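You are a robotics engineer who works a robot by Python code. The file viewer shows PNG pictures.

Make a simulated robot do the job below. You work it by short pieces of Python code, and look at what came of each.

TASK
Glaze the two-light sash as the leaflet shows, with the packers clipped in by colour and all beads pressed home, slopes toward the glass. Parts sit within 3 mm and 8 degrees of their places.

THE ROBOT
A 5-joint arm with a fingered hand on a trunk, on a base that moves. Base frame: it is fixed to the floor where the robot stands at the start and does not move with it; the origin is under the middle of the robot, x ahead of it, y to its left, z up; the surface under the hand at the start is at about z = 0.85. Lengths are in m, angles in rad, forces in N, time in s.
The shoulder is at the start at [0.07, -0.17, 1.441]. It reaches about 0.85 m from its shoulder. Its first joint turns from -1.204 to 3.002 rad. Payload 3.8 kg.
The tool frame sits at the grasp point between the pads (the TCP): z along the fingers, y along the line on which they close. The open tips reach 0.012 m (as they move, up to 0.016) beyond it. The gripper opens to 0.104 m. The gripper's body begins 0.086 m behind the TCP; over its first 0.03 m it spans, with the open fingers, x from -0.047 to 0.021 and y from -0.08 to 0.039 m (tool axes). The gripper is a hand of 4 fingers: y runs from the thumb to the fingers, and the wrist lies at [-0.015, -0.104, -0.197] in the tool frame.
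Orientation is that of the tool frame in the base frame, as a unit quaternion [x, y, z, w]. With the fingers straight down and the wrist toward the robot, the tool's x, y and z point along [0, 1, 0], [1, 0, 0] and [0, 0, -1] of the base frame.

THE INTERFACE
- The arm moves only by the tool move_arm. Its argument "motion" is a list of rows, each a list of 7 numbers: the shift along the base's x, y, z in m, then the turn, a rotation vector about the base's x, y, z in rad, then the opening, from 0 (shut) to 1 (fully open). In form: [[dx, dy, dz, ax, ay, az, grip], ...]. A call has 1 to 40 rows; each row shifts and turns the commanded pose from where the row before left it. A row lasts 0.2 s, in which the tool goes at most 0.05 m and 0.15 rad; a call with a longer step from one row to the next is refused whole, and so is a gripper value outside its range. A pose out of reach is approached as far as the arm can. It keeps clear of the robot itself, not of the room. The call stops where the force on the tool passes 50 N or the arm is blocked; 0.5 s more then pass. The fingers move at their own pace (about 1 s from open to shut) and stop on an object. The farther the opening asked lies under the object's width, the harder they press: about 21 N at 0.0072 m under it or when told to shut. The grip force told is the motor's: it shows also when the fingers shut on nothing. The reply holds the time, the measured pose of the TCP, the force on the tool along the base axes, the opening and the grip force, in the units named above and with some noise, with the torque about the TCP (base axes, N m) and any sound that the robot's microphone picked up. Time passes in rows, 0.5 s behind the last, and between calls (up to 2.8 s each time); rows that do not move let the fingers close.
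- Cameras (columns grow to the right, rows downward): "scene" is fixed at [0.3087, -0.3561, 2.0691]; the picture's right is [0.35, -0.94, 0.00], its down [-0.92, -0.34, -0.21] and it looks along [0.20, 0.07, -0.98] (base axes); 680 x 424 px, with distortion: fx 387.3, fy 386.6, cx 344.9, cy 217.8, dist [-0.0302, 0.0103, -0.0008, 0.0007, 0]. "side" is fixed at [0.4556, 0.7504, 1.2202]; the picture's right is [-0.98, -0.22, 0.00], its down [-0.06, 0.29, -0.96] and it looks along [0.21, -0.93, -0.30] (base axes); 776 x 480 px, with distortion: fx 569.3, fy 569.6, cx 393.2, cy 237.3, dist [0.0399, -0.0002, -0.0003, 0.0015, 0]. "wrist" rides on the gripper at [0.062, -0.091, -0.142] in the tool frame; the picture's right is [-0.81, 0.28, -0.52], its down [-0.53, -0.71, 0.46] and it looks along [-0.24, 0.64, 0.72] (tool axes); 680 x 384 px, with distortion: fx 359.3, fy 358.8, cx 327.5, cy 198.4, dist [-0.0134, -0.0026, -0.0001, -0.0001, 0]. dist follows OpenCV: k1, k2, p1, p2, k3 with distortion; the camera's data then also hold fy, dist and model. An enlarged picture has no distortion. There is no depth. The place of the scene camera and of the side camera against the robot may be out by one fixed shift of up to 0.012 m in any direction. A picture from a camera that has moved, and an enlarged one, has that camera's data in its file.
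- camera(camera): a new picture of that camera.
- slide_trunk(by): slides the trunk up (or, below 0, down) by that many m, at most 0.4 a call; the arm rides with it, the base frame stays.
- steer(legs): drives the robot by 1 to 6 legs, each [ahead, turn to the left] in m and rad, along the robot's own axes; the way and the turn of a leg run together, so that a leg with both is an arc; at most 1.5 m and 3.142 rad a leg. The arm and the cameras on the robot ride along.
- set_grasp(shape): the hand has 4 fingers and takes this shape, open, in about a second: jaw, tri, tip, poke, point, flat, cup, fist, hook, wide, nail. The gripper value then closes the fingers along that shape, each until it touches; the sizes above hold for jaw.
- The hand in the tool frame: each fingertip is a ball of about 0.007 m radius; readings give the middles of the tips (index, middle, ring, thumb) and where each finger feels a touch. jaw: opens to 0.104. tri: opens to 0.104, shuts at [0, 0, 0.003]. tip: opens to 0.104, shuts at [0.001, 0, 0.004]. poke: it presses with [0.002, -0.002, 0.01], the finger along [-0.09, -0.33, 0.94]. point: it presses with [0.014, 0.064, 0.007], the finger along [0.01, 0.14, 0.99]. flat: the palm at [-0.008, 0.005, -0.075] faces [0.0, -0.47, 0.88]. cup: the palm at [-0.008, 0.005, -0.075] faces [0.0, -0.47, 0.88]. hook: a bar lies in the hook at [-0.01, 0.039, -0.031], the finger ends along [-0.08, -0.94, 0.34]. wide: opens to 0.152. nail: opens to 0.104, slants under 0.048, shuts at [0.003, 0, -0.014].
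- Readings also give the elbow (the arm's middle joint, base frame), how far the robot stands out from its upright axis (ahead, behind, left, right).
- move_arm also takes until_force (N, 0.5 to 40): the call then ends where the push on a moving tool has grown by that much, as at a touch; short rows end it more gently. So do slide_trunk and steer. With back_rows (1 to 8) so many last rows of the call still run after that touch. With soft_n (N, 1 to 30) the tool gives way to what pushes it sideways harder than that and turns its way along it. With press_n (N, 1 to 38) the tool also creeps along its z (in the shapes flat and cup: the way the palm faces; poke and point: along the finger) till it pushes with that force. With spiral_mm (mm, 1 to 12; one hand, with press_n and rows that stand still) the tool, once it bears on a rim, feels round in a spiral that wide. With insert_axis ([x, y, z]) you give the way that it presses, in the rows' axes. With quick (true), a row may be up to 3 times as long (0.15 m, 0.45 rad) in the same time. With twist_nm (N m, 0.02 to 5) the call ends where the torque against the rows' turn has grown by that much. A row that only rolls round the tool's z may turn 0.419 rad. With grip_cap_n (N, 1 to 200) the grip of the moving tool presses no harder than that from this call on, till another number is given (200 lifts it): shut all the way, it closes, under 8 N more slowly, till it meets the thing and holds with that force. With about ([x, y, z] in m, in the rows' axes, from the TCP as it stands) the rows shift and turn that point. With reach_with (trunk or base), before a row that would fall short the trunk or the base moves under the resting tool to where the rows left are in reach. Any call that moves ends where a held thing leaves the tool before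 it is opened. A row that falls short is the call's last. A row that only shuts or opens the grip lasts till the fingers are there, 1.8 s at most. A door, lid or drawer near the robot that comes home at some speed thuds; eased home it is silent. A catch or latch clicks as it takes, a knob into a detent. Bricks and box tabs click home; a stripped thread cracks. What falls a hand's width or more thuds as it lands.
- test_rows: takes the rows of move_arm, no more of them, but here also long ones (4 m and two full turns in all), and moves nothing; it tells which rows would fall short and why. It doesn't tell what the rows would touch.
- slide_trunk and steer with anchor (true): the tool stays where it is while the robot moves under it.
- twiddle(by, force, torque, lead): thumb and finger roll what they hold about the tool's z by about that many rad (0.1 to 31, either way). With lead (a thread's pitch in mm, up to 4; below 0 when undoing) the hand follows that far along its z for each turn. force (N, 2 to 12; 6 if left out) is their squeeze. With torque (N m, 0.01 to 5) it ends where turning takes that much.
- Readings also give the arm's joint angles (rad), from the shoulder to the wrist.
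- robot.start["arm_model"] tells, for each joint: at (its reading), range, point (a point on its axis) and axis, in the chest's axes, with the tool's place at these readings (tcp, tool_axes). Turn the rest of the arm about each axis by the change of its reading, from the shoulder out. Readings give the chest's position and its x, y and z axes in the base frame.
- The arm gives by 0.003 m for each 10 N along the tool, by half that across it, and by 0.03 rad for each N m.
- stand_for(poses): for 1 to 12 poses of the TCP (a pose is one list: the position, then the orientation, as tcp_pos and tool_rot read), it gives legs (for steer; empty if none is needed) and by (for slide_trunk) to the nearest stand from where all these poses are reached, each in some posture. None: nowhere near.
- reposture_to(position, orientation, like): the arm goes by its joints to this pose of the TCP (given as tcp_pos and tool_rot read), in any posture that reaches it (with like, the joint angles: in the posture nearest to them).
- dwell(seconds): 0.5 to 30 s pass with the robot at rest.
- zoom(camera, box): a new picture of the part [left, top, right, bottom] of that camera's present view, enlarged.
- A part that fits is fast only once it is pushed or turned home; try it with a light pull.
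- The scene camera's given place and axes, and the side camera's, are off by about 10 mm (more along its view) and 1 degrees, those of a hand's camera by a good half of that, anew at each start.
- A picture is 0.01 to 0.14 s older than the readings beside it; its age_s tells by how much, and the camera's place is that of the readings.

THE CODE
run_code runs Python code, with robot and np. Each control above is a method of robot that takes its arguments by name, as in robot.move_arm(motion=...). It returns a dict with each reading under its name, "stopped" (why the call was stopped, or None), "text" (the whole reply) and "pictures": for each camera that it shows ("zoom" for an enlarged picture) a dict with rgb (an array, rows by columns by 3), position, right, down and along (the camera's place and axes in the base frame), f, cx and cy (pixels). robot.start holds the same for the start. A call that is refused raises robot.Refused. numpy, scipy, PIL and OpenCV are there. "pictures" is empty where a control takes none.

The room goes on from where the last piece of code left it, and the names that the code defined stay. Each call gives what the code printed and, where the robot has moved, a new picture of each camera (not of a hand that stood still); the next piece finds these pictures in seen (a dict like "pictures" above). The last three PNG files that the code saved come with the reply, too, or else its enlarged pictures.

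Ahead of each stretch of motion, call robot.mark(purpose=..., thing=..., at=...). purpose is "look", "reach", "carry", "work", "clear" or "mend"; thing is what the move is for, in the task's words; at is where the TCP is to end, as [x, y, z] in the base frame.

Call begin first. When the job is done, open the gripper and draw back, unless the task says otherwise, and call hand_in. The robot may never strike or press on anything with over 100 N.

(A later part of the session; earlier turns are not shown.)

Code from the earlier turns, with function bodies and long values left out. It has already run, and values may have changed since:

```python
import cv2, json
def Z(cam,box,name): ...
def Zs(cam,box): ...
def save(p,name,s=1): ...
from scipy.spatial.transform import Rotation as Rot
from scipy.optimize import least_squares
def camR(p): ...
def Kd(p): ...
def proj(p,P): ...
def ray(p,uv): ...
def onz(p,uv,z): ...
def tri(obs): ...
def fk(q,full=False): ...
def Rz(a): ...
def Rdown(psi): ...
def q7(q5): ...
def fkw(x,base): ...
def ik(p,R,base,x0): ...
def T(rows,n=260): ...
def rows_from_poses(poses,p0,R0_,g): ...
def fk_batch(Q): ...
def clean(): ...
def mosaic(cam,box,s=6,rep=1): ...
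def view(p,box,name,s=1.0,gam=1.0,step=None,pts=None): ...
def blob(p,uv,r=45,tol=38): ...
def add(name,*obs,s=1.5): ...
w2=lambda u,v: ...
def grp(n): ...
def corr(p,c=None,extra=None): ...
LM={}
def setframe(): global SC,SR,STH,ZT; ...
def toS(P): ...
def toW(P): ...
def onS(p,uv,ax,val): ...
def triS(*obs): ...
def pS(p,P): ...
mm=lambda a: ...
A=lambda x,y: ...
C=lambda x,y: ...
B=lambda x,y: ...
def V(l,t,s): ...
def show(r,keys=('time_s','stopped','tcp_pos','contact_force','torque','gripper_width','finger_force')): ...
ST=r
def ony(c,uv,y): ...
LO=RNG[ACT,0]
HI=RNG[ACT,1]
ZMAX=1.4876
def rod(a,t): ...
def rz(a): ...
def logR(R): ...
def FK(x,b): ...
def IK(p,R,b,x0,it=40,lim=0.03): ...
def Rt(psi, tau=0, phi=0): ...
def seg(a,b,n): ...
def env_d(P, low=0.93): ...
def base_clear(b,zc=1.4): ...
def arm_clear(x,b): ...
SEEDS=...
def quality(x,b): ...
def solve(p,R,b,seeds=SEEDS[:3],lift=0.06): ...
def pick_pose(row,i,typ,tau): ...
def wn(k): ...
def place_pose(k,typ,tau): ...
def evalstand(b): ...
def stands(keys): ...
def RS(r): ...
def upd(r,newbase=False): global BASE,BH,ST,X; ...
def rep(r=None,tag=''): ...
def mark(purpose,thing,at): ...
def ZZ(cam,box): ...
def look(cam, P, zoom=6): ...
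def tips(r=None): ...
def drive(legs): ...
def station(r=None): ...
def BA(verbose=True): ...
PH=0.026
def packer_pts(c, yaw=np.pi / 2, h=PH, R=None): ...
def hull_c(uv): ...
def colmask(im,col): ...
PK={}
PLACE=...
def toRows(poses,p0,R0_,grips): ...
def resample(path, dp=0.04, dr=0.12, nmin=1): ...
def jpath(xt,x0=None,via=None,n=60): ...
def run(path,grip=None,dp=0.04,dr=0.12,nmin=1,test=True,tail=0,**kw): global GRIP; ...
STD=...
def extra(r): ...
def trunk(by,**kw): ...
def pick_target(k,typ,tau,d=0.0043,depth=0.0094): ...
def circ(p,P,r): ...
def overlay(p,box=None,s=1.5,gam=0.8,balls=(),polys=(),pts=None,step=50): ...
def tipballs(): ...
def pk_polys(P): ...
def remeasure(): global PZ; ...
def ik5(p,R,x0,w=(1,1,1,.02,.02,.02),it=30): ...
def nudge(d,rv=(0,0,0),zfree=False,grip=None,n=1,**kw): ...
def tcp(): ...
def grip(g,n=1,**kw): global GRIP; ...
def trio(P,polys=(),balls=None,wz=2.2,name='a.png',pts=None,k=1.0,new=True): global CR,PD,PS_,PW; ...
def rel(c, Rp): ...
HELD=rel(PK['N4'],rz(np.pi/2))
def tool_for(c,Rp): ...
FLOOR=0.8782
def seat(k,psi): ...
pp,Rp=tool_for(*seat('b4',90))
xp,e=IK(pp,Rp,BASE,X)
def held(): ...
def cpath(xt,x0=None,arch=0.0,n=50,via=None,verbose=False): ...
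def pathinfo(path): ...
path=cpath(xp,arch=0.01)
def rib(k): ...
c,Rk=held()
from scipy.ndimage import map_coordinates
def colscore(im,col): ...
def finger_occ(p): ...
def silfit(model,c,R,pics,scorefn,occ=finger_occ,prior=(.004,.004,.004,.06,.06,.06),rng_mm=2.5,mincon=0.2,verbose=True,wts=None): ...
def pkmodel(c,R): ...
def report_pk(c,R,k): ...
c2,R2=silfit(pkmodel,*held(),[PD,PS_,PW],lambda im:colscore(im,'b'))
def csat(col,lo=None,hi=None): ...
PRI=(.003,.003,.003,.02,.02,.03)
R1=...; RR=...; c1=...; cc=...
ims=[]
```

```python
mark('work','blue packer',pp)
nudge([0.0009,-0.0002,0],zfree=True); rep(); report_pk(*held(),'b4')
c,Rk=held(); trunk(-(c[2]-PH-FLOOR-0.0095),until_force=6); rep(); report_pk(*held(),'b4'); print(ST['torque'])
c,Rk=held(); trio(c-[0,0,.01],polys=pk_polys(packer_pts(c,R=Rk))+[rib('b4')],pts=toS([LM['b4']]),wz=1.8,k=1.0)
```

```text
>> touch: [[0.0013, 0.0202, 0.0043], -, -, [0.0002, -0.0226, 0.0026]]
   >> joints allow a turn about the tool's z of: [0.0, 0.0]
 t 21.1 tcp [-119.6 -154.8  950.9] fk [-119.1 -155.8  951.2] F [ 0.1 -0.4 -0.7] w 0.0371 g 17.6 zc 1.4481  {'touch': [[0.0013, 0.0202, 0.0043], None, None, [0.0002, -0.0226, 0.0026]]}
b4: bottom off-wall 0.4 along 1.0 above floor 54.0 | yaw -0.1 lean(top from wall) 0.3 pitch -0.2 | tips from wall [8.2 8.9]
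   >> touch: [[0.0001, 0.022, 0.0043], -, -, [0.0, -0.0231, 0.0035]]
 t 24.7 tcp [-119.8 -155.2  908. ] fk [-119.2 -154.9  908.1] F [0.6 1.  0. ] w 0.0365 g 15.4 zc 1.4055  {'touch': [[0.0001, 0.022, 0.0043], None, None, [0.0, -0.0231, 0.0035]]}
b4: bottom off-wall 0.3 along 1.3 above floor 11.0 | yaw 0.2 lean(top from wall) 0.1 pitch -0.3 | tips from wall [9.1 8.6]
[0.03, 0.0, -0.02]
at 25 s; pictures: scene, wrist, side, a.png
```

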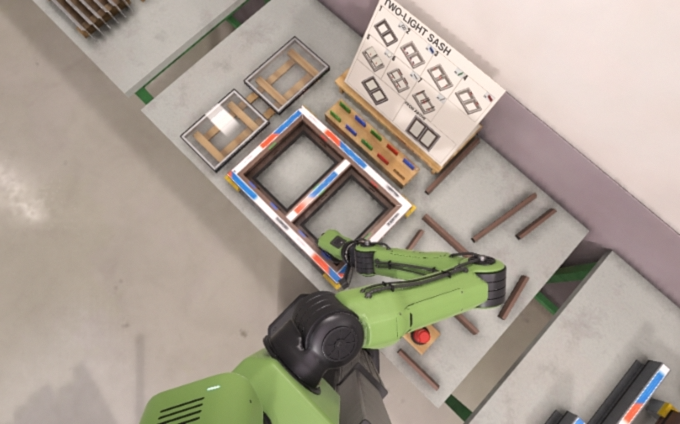

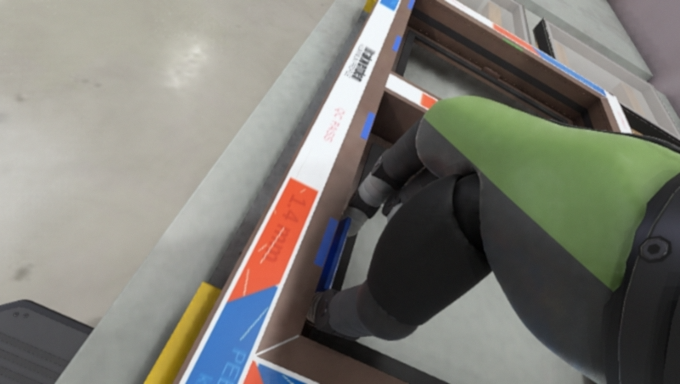

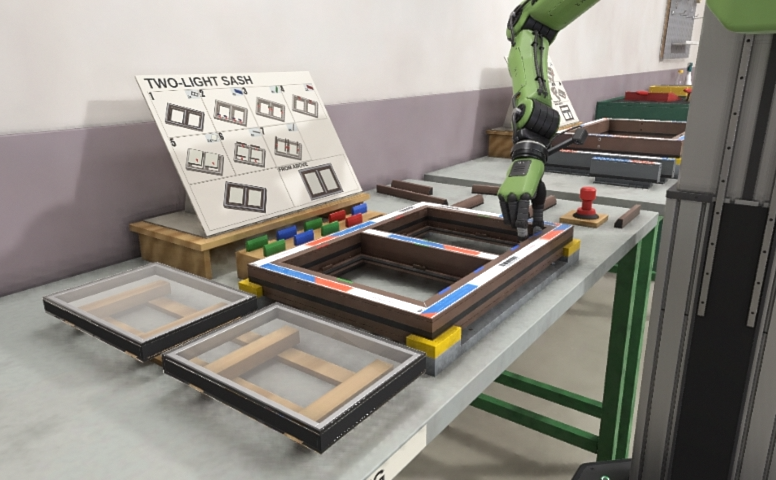

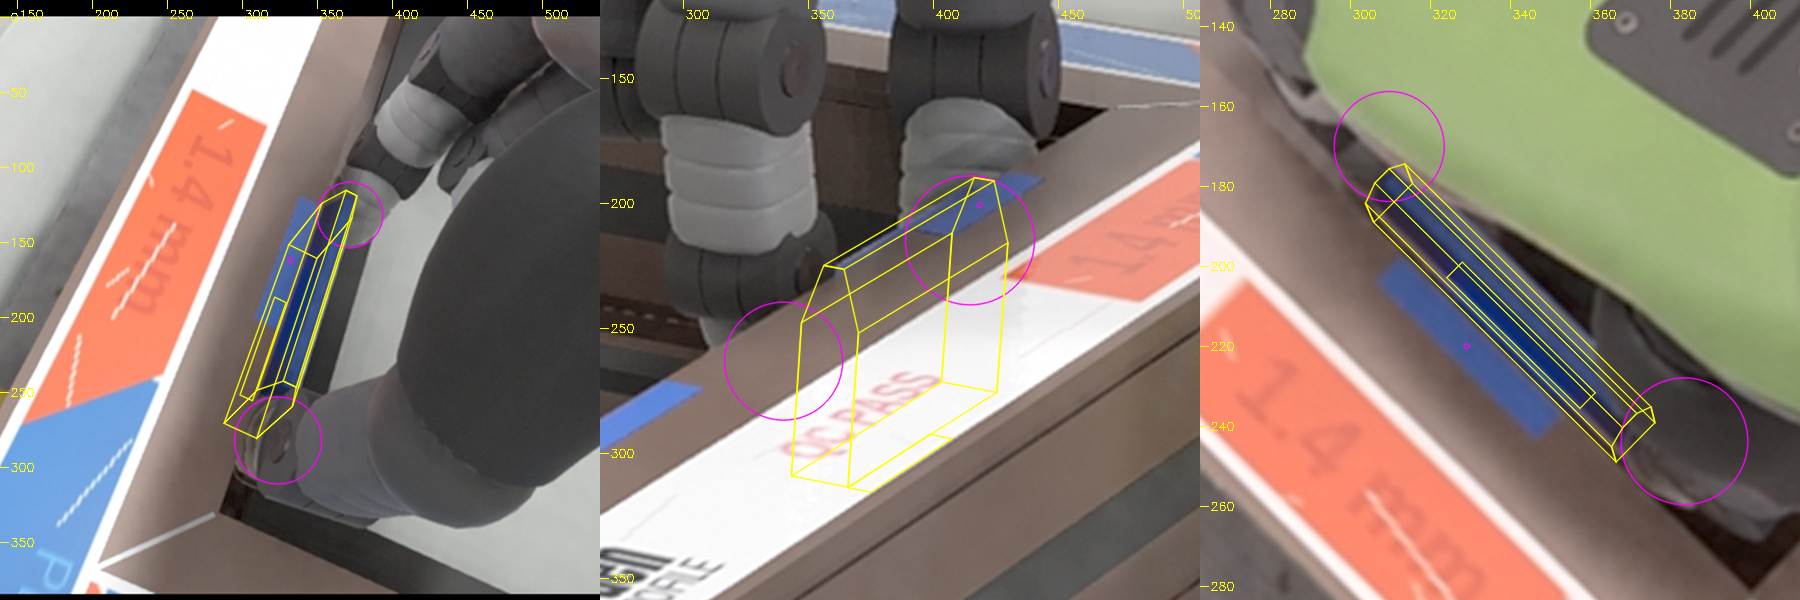

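```python
trunk(-0.015,until_force=8); rep(); report_pk(*held(),'b4'); print(ST['torque'],ST['fingertips'])
```

```text
>> touch: [[0.0004, 0.0212, 0.0041], -, -, [0.0002, -0.0225, 0.0029]]
   >> stopped: the force on the tool changed by as much as was asked; the commanded pose is now the measured one
 t 25.9 tcp [-118.9 -156.   901.6] fk [-119.4 -155.1  902.6] F [0.1 0.1 0.5] w 0.0366 g 15.4 zc 1.3984 the force on the tool changed by as much as was asked; the commanded pose is now the measured one {'touch': [[0.0004, 0.0212, 0.0041], None, None, [0.0002, -0.0225, 0.0029]]}
b4: bottom off-wall 0.6 along 0.7 above floor 5.1 | yaw 0.0 lean(top from wall) 0.3 pitch -0.1 | tips from wall [10.   9.5]
[-0.01, -0.05, -0.01] [[-0.0001, 0.0246, 0.004], [-0.0088, -0.0021, -0.0596], [-0.0245, -0.0043, -0.0662], [0.0004, -0.0284, 0.0026]]
at 26 s; pictures: scene, wrist, side
```

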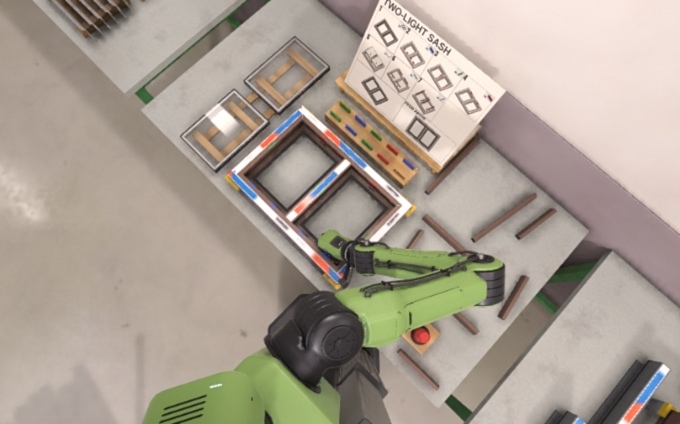

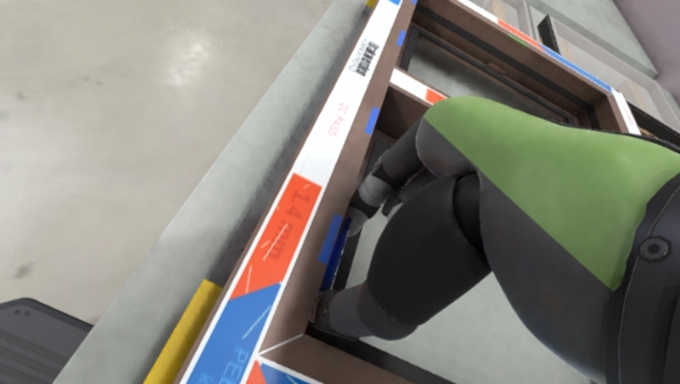

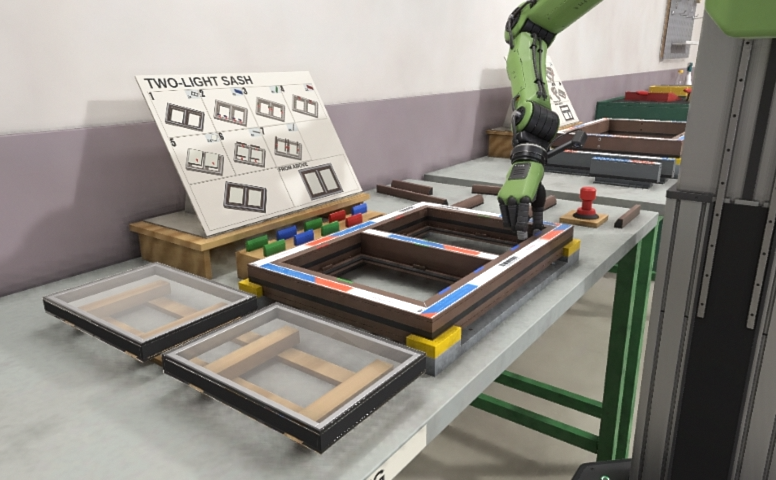

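```python
trunk(-0.004); rep(); report_pk(*held(),'b4'); print(ST['torque'],ST['fingertips'])
c,Rk=held(); trio(c-[0,0,.01],polys=pk_polys(packer_pts(c,R=Rk)),pts=toS([LM['b4']]),wz=2.5,k=1.0)
```

```text
>> touch: [[0.0005, 0.0206, 0.0038], -, -, [-0.0003, -0.023, 0.003]]
 t 26.6 tcp [-119.9 -155.8  897.2] fk [-120.  -155.7  897.1] F [-0.7 -2.3  0.2] w 0.0366 g 15.6 zc 1.3943  {'touch': [[0.0005, 0.0206, 0.0038], None, None, [-0.0003, -0.023, 0.003]]}
b4: bottom off-wall -0.1 along 0.5 above floor 0.1 | yaw 0.0 lean(top from wall) 0.2 pitch -0.2 | tips from wall [8.9 8.5]
[-0.06, 0.0, 0.01] [[-0.0001, 0.0246, 0.004], [-0.0088, -0.0021, -0.0596], [-0.0245, -0.0043, -0.0662], [0.0004, -0.0284, 0.0026]]
at 27 s; pictures: scene, wrist, side, a.png
```

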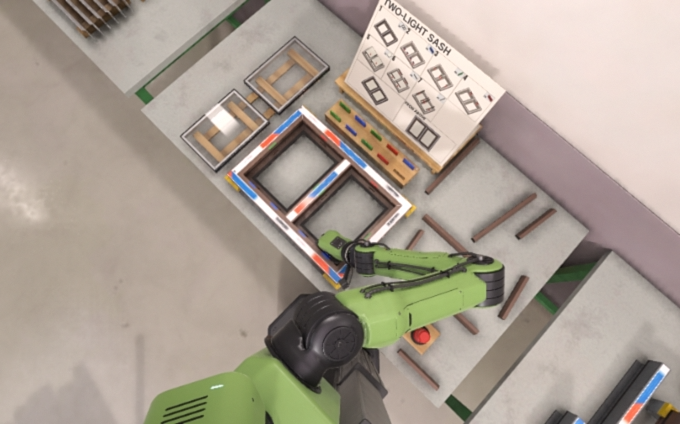

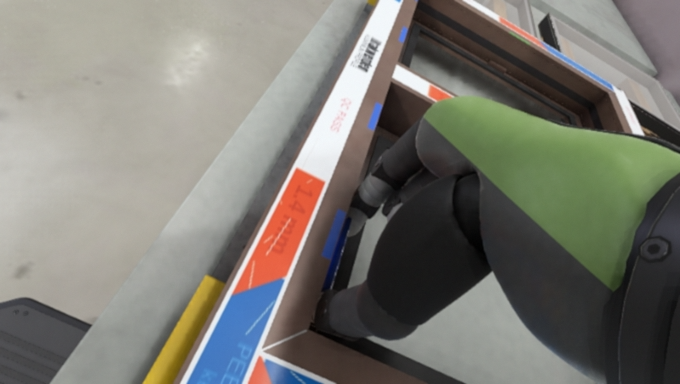

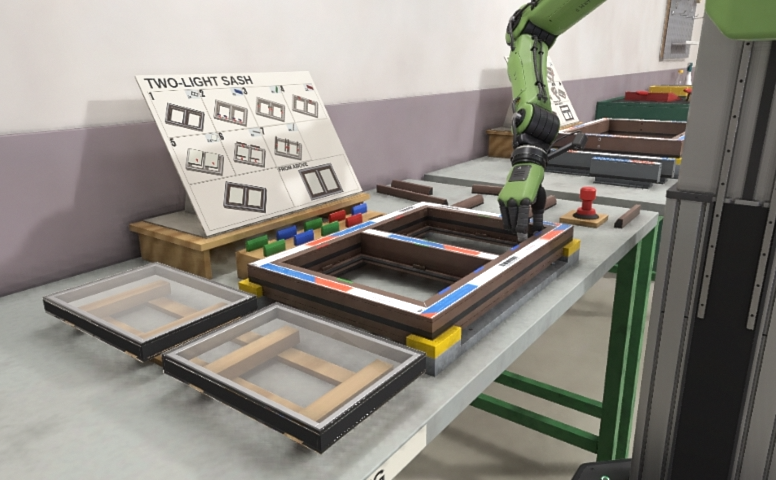

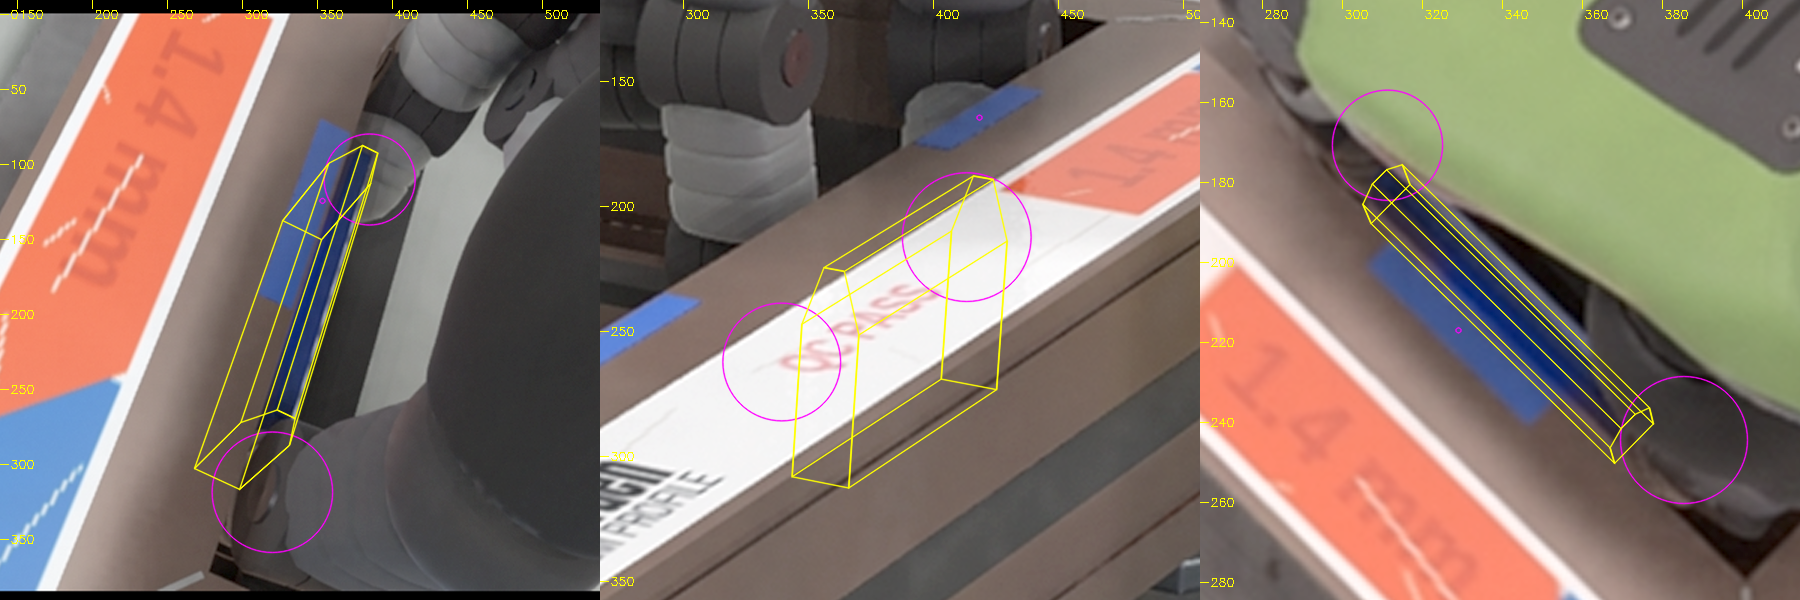

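```python
trunk(-0.006,until_force=12); rep(); report_pk(*held(),'b4'); print(ST['torque'],ST['fingertips']); print(ST['text'])
```

```text
>> touch: [[0.0004, 0.0191, 0.0022], -, -, [0.0001, -0.0254, 0.0025]]
   >> heard: snap
   >> stopped: the force on the tool changed by as much as was asked; the commanded pose is now the measured one
 t 27.8 tcp [-121.  -153.9  895.9] fk [-120.4 -154.7  896.2] F [ 3.3 -2.8  4.3] w 0.0374 g 17.5 zc 1.3907 the force on the tool changed by as much as was asked; the commanded pose is now the measured one {'touch': [[0.0004, 0.0191, 0.0022], None, None, [0.0001, -0.0254, 0.0025]], 'heard': 'snap'}
b4: bottom off-wall -0.8 along 2.0 above floor -1.0 | yaw 0.0 lean(top from wall) 0.0 pitch -0.1 | tips from wall [6.3 7.1]
[-0.03, -0.03, -0.01] [[0.0015, 0.023, 0.0037], [-0.0088, -0.0021, -0.0596], [-0.0245, -0.0043, -0.0662], [0.0005, -0.0281, 0.0039]]
time_s: 27.8
tcp_pos: [0.4233, -0.246, 0.8959]
tool_rot: [0.206, 0.975, 0.019, -0.086]
contact_force: [1.9, -3.9, 4.3]
torque: [-0.03, -0.03, -0.01]
gripper_width: 0.0374
finger_force: 17.5
shape: tip
fingertips: [[0.0015, 0.023, 0.0037], [-0.0088, -0.0021, -0.0596], [-0.0245, -0.0043, -0.0662], [0.0005, -0.0281, 0.0039]]
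touch: [[0.0004, 0.0191, 0.0022], -, -, [0.0001, -0.0254, 0.0025]]
joint angles: [-1.023, 0.932, 0.0, 2.168, 0.0, -0.421, 1.033]
elbow: [0.4436, -0.5884, 1.2602]
trunk travel left (down, up): [-0.843, 0.097]
robot x, y, heading: [0.0754, -0.3332, 1.158]
stands out: [0.272, 0.272, 0.309, 0.522]
chest position: [0.0752, -0.3313, 1.391]
chest axes: [[0.4038, 0.9148, 0.0005], [-0.9148, 0.4038, 0.0003], [0.0, -0.0006, 1.0]]
heard: snap
stopped: the force on the tool changed by as much as was asked; the commanded pose is now the measured one
at 28 s; pictures: scene, wrist, side
```

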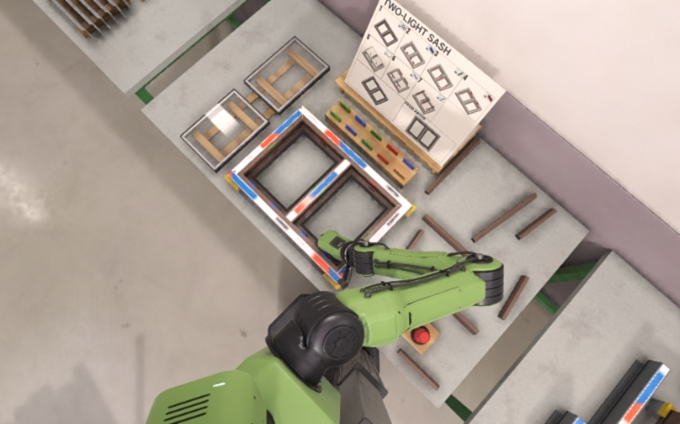

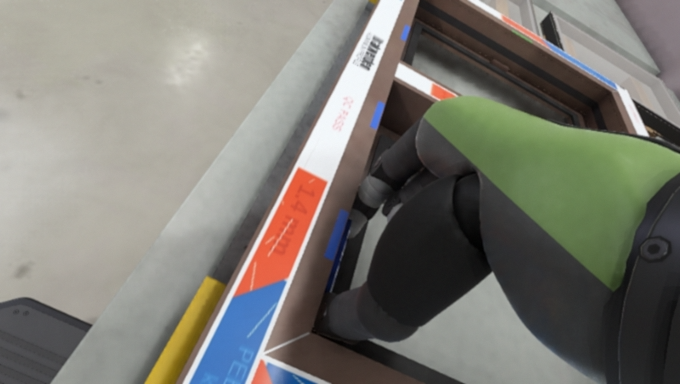

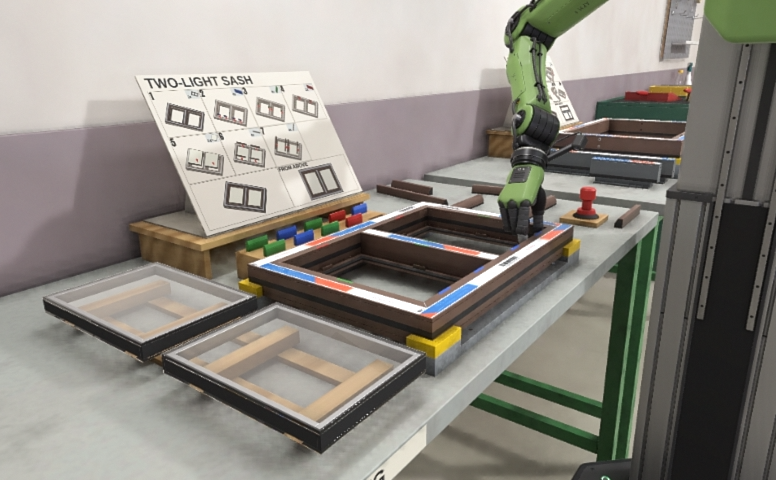

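```python
def spath(xt,x0=None,zmin=None,wrot=0.05,n=50,arch=0.0,b=None):
    b=BASE if b is None else b
    x0=X if x0 is None else x0; xt=np.r_[xt[:5],x0[5]]
    pa,Ra=FK(x0,b)[:2]; pb,Rb=FK(xt,b)[:2]; w=Rot.from_matrix(Rb@Ra.T).as_rotvec()
    zmin=min(pa[2],pb[2]) if zmin is None else zmin
    def gen(c,T):
        T=T[:,None]; c=c.reshape(3,5); s=4*T*(1-T); u=2*T-1
        return x0+(xt-x0)*T+np.c_[s*c[0]+s*u*c[1]+s*u*u*c[2],np.zeros(len(T))]
    T=np.linspace(0,1,14)[1:-1]
    def f(c):
        r=[0.01*c]
        for t,x in zip(T,gen(c,T)):
            p,R,_,_=FK(x,b); e=p-(pa+(pb-pa)*t)-[0,0,arch*4*t*(1-t)]
            r+=[e*[.3,.3,.15],[8*min(p[2]-zmin,0)],wrot*logR(R@(Rot.from_rotvec(w*t).as_matrix()@Ra).T),3*np.minimum(x[:5]-LO-.06,0),3*np.maximum(x[:5]-HI+.06,0)]
        return np.concatenate(r)
    s=least_squares(f,np.zeros(15),max_nfev=40)
    return gen(s.x,np.linspace(0,1,n))
def transfer(xt,zhover,zmin,grip=None,go=True,wrot=0.05,lift_min=0.0,**kw):
    # rise with the trunk just enough, then swing the arm so that it ends zhover above the pose xt
    zc=max(xt[5]+zhover,X[5]+max(zmin-tcp()[2],lift_min)); zc=min(zc,ZMAX-0.002)
    x0=X.copy(); x0[5]=zc; path=spath(xt,x0,zmin,wrot); info=pathinfo(path); print('lift',round(zc-X[5],4),info)
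    assert info['zmin']>zmin-0.008 and info['clear']>0.0 and info['jump']<0.15
    if go:
        if abs(zc-X[5])>0.002: trunk(zc-X[5])
        path=spath(xt,None,zmin,wrot); run(path,grip=grip,**kw); rep()
    return path
pg,Rg=pick_target('F4','P',9); xg,e=IK(pg,Rg,BASE,SEEDS[0]); print(xg,e,arm_clear(xg,BASE))
transfer(xg,0.035,0.942,go=False)
mark('clear','blue packer',tcp()+[0,0,0.045])
grip(0.45); rep()
mark('reach','blue packer',pg)
transfer(xg,0.035,0.942,grip=0.56)
trio(PK['F4']+[0,0,.02],polys=pk_polys(packer_pts(PK['F4'],h=.0197)),wz=1.6,k=1.6)
p=look('scene',np.r_[PLACE['b4'],0.9]); save(overlay(p,[240,130,440,300],s=4,polys=pk_polys(packer_pts(*seat('b4',90)[:1]))),'b.png')
```

```text
[-0.9399  1.4098  0.8308  0.8682  1.5021  1.3332] 6.135311350267294e-07 0.017799672937741647
lift 0.0459 {'zmin': 0.942, 'zmax': 1.015, 'end': [264.5, -140.0, 1015.3], 'clear': 0.071, 'tilt': 19.0, 'jump': 0.068}
   >> mean force: [0.09, -0.55, 1.43]
   >> touch: [-, -, -, [0.0001, -0.0505, -0.0231]]
   >> joints allow a turn about the tool's z of: [0.0, 0.0]
 t 29.6 tcp [-121.  -154.2  895.5] fk [-120.6 -154.   896.1] F [-0.9  0.8  0.1] w 0.0464 g 0.1 zc 1.3907  {'touch': [None, None, None, [0.0001, -0.0505, -0.0231]]}
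lift 0.0462 {'zmin': 0.942, 'zmax': 1.016, 'end': [264.4, -140.0, 1015.6], 'clear': 0.071, 'tilt': 18.8, 'jump': 0.067}
   >> out of reach, approached as far as the arm can: row 12 (row 12: the arm can't take that pose from this posture; short by 0.008 m and 0.0 rad)
   >> joints allow a turn about the tool's z of: [0.0, 0.0]
 t 33.8 tcp [ 259.1 -140.9 1011.1] fk [ 258.2 -140.4 1011.1] F [-0.7 -0.6  0.4] w 0.0584 g 0.1 zc 1.4374
at 34 s; pictures: scene, wrist, side, a.png, b.png
```

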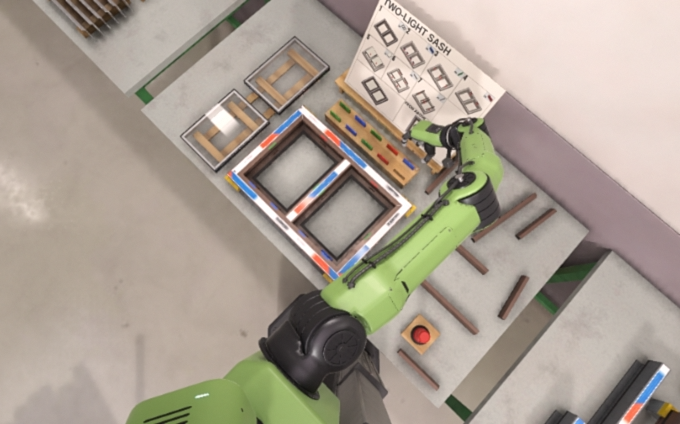

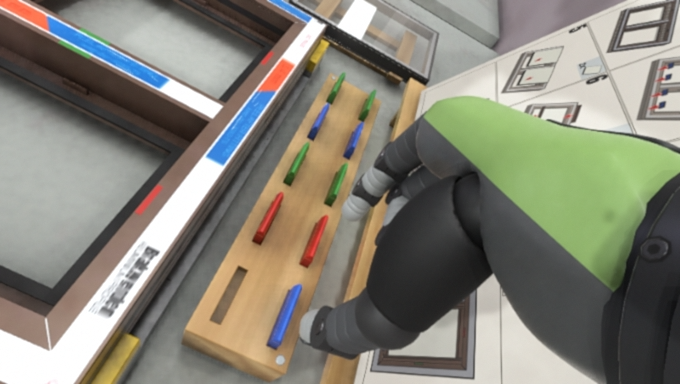

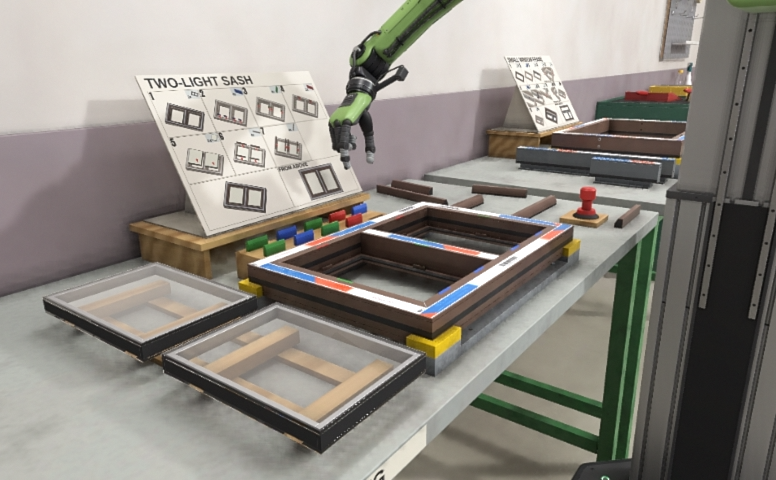

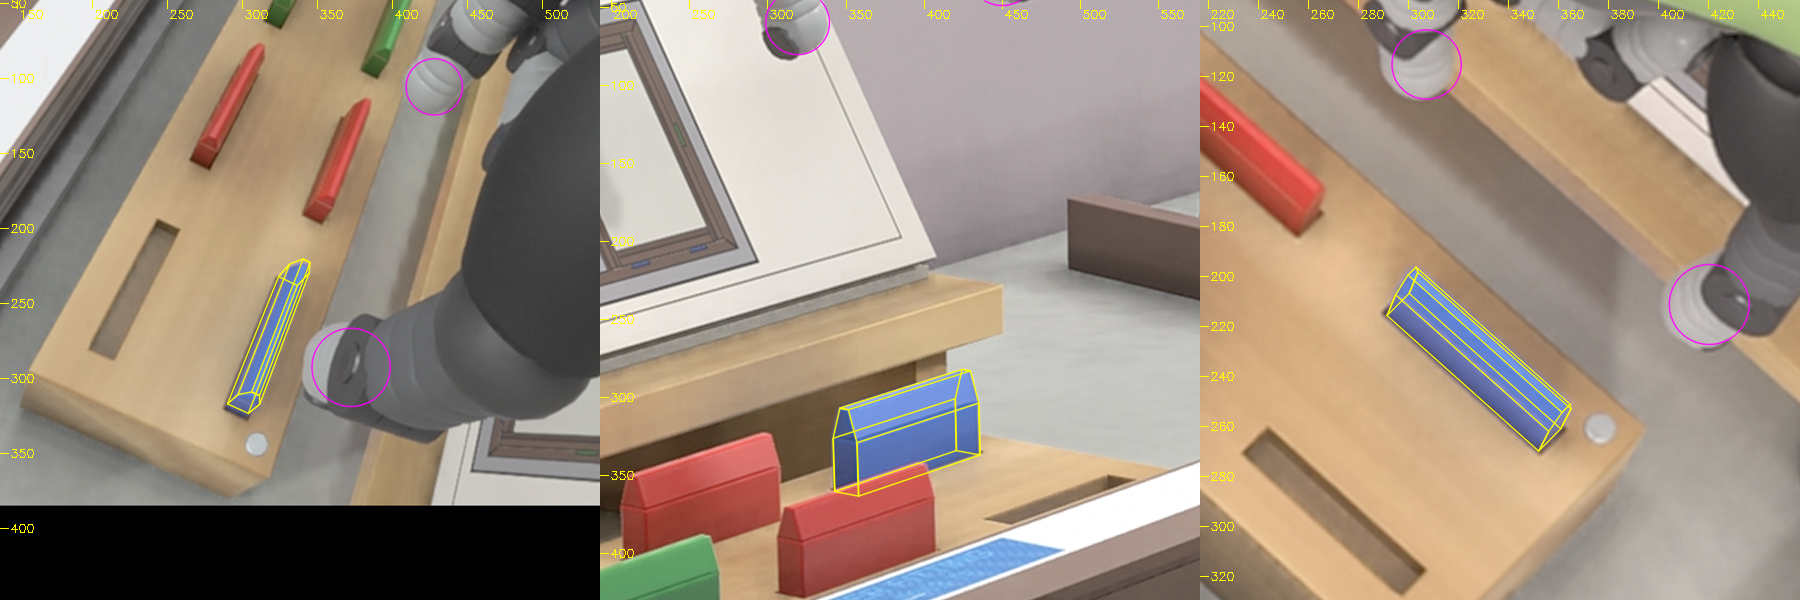

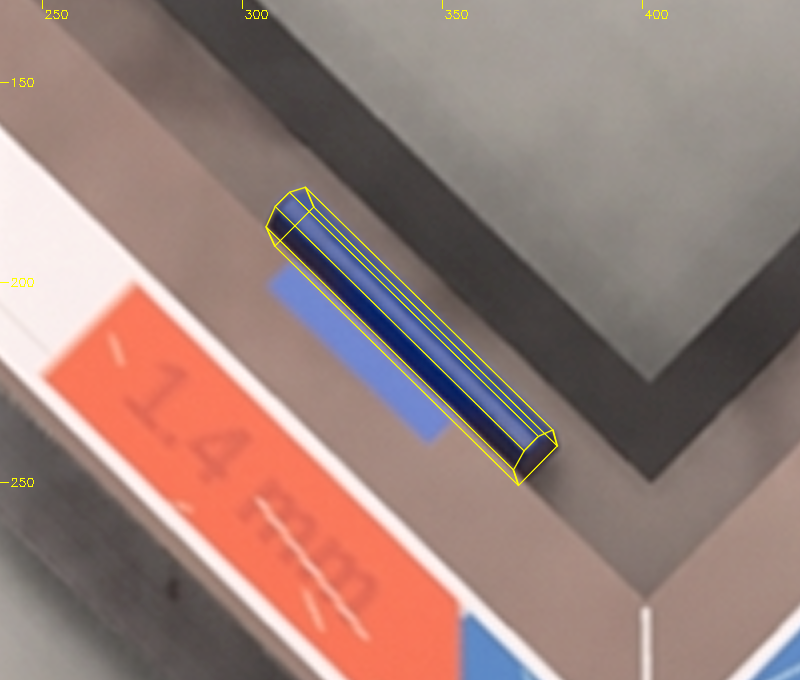

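```python
def align(p,R,tol=0.0008,rtol=0.012):
    d=p-tcp(); d[2]=0; rv=logR(R@RS(ST).T)
    if np.linalg.norm(d)>tol or np.linalg.norm(rv)>rtol: nudge(d,rv,zfree=True); rep(tag='aligned')
def extra(r):
    for l in r['text'].split('\n'):
        if not l.startswith(STD+('joints allow','mean force','touch','stopped')): print('   >>',l)
align(pg,Rg)
trunk(pg[2]-0.0012-tcp()[2]); rep(); print(mm(tips()[[0,3]]-PK['F4']))
trio(PK['F4']-[0,0,.005],polys=pk_polys(packer_pts(PK['F4'],h=.0197)))
```

```text
aligned t 34.5 tcp [ 264.6 -139.  1014.6] fk [ 263.5 -138.8 1014.7] F [-0.5  0.7  0.2] w 0.0584 g 0.1 zc 1.4373  
 t 36.3 tcp [ 263.6 -138.1  911.2] fk [ 264.  -138.3  911. ] F [ 0.3 -0.2  0.4] w 0.0583 g 0.1 zc 1.3326  
[[  3.3  37.8 -10.5]
 [  4.3 -35.1  -9.6]]
at 36 s; pictures: scene, wrist, side, a.png
```

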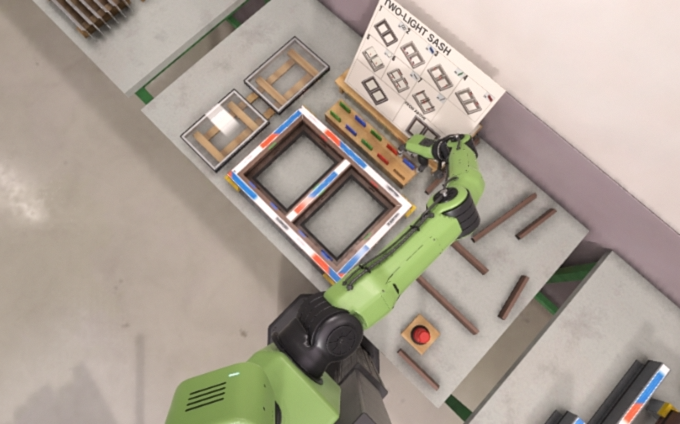

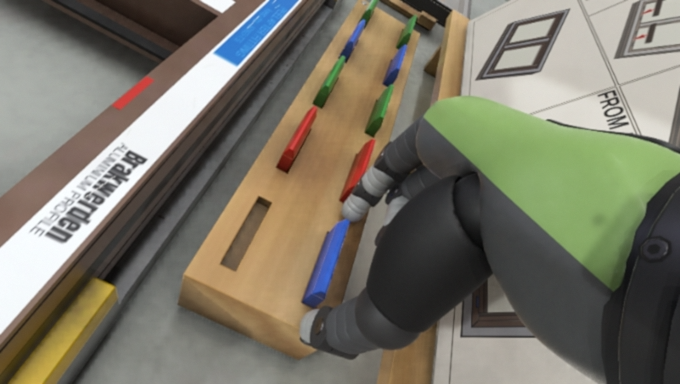

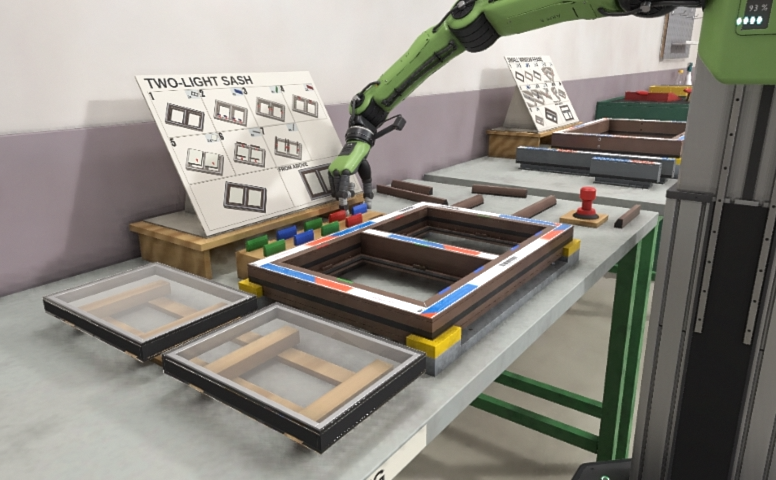

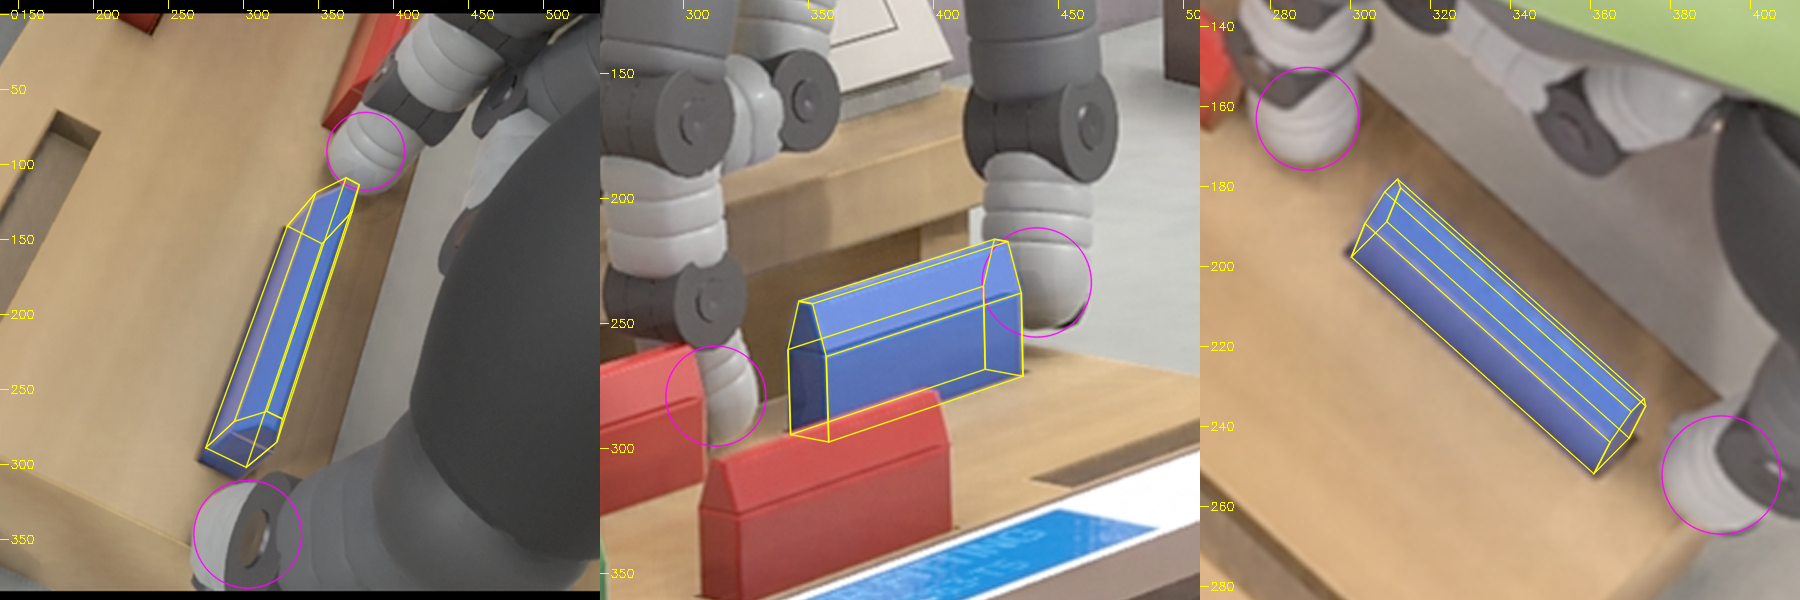

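```python
def pinch(k):
    global HELD
    t0=tcp(); grip(0.30); rep(); R=RS(ST); HELD=(R.T@(PK[k]-(t0+tcp())/2),R.T@rz(np.pi/2)); print('held',mm(HELD[0]))
    assert ST['finger_force']>8 and 0.033<ST['gripper_width']<0.041
def carry_pk(k,psi,col,seed=None,wrot=0.05,zh=0.055):
    global pp,Rp,xp
    pp,Rp=tool_for(*seat(k,psi)); xp,e=IK(pp,Rp,BASE,X if seed is None else seed); print(xp,e); assert e<1e-4
    mark('carry',{'b':'blue','g':'green','r':'red'}[col]+' packer',pp)
    transfer(xp,zh,0.950,wrot=wrot,lift_min=0.03)
def measure_pk(k,col,use=(1,1,1)):
    global CF,RF
    c,Rk=held(); trio(c-[0,0,.02],wz=1.8,k=1.0)
    report_pk(c,Rk,k); pics=[p for p,u in zip((PD,PS_,PW),use) if u]
    CF,RF=silfit(pkmodel,c,Rk,pics,csat(col),prior=(.002,.002,.002,.012,.012,.02),mincon=0.4,rng_mm=2.2,wts=[{'side':1,'scene':1,'wrist':.4}[p['cam']] for p in pics]); report_pk(CF,RF,k)
    trio(c-[0,0,.02],polys=pk_polys(packer_pts(CF,R=RF)),pts=toS([LM[k]]),new=False,k=0.9)
pinch('F4'); carry_pk('b3',90,'b',SEEDS[0])
t=trunk(pp[2]+0.05-tcp()[2]) if tcp()[2]-pp[2]>0.075 else None
measure_pk('b3','b')
```

```text
t 37.4 tcp [ 265.2 -133.6  910.7] fk [ 265.  -136.5  910.8] F [4.  7.1 1.6] w 0.0273 g 10.5 zc 1.3319  {'touch': [[0.0033, 0.0135, 0.0074], None, None, [0.006, -0.0016, 0.0047]]}
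held [ 6.2 -3.4 -5.6]
Traceback (most recent call last):
  File "code49", line 17, in <module>
    pinch('F4'); carry_pk('b3',90,'b',SEEDS[0])
    ~~~~~^^^^^^
  File "code49", line 5, in pinch
    assert ST['finger_force']>8 and 0.033<ST['gripper_width']<0.041
           ^^^^^^^^^^^^^^^^^^^^^^^^^^^^^^^^^^^^^^^^^^^^^^^^^^^^^^^^
AssertionError
at 37 s; pictures: scene, wrist, side
```

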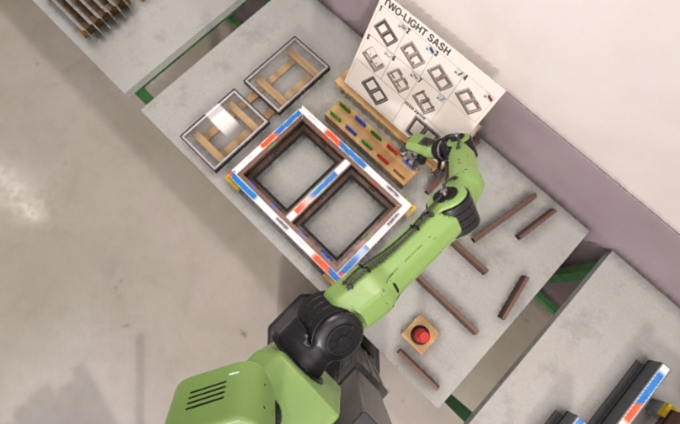

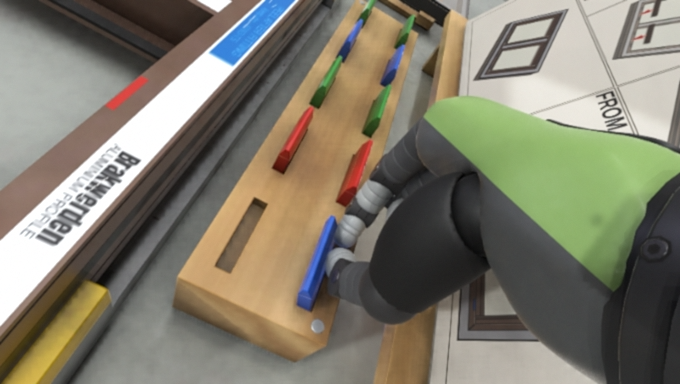

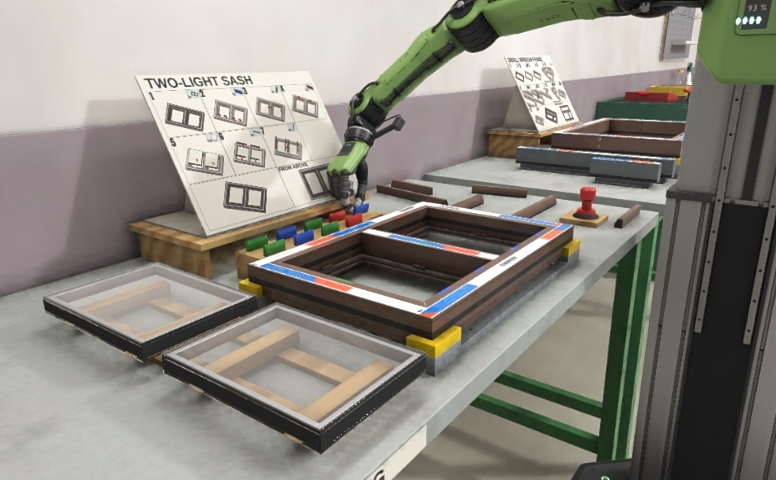

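```python
mark('mend','blue packer',pg)
grip(0.56); rep()
pg,Rg=pick_target('F4','P',9,d=0.0027,depth=0.0106)
d=pg-tcp(); print(mm(d)); nudge(d); rep(); print(mm(tips()[[0,3]]-PK['F4']))
trio(PK['F4']-[0,0,.005],polys=pk_polys(packer_pts(PK['F4'],h=.0197)))
```

```text
t 39.3 tcp [ 266.4 -135.8  911.9] fk [ 265.6 -135.6  912.5] F [ 0.4  0.2 -0.2] w 0.0595 g 0.1 zc 1.3329  
[-3.1 -4.3 -1.5]
 t 40.0 tcp [ 260.5 -142.2  909.1] fk [ 261.3 -142.5  908.9] F [1.9 0.5 3.9] w 0.0608 g 0.0 zc 1.3328  {'touch': [[-0.0059, 0.0409, 0.0108], None, None, None]}
[[  1.4  35.6 -11.9]
 [  0.4 -40.5 -11. ]]
at 40 s; pictures: scene, wrist, side, a.png
```

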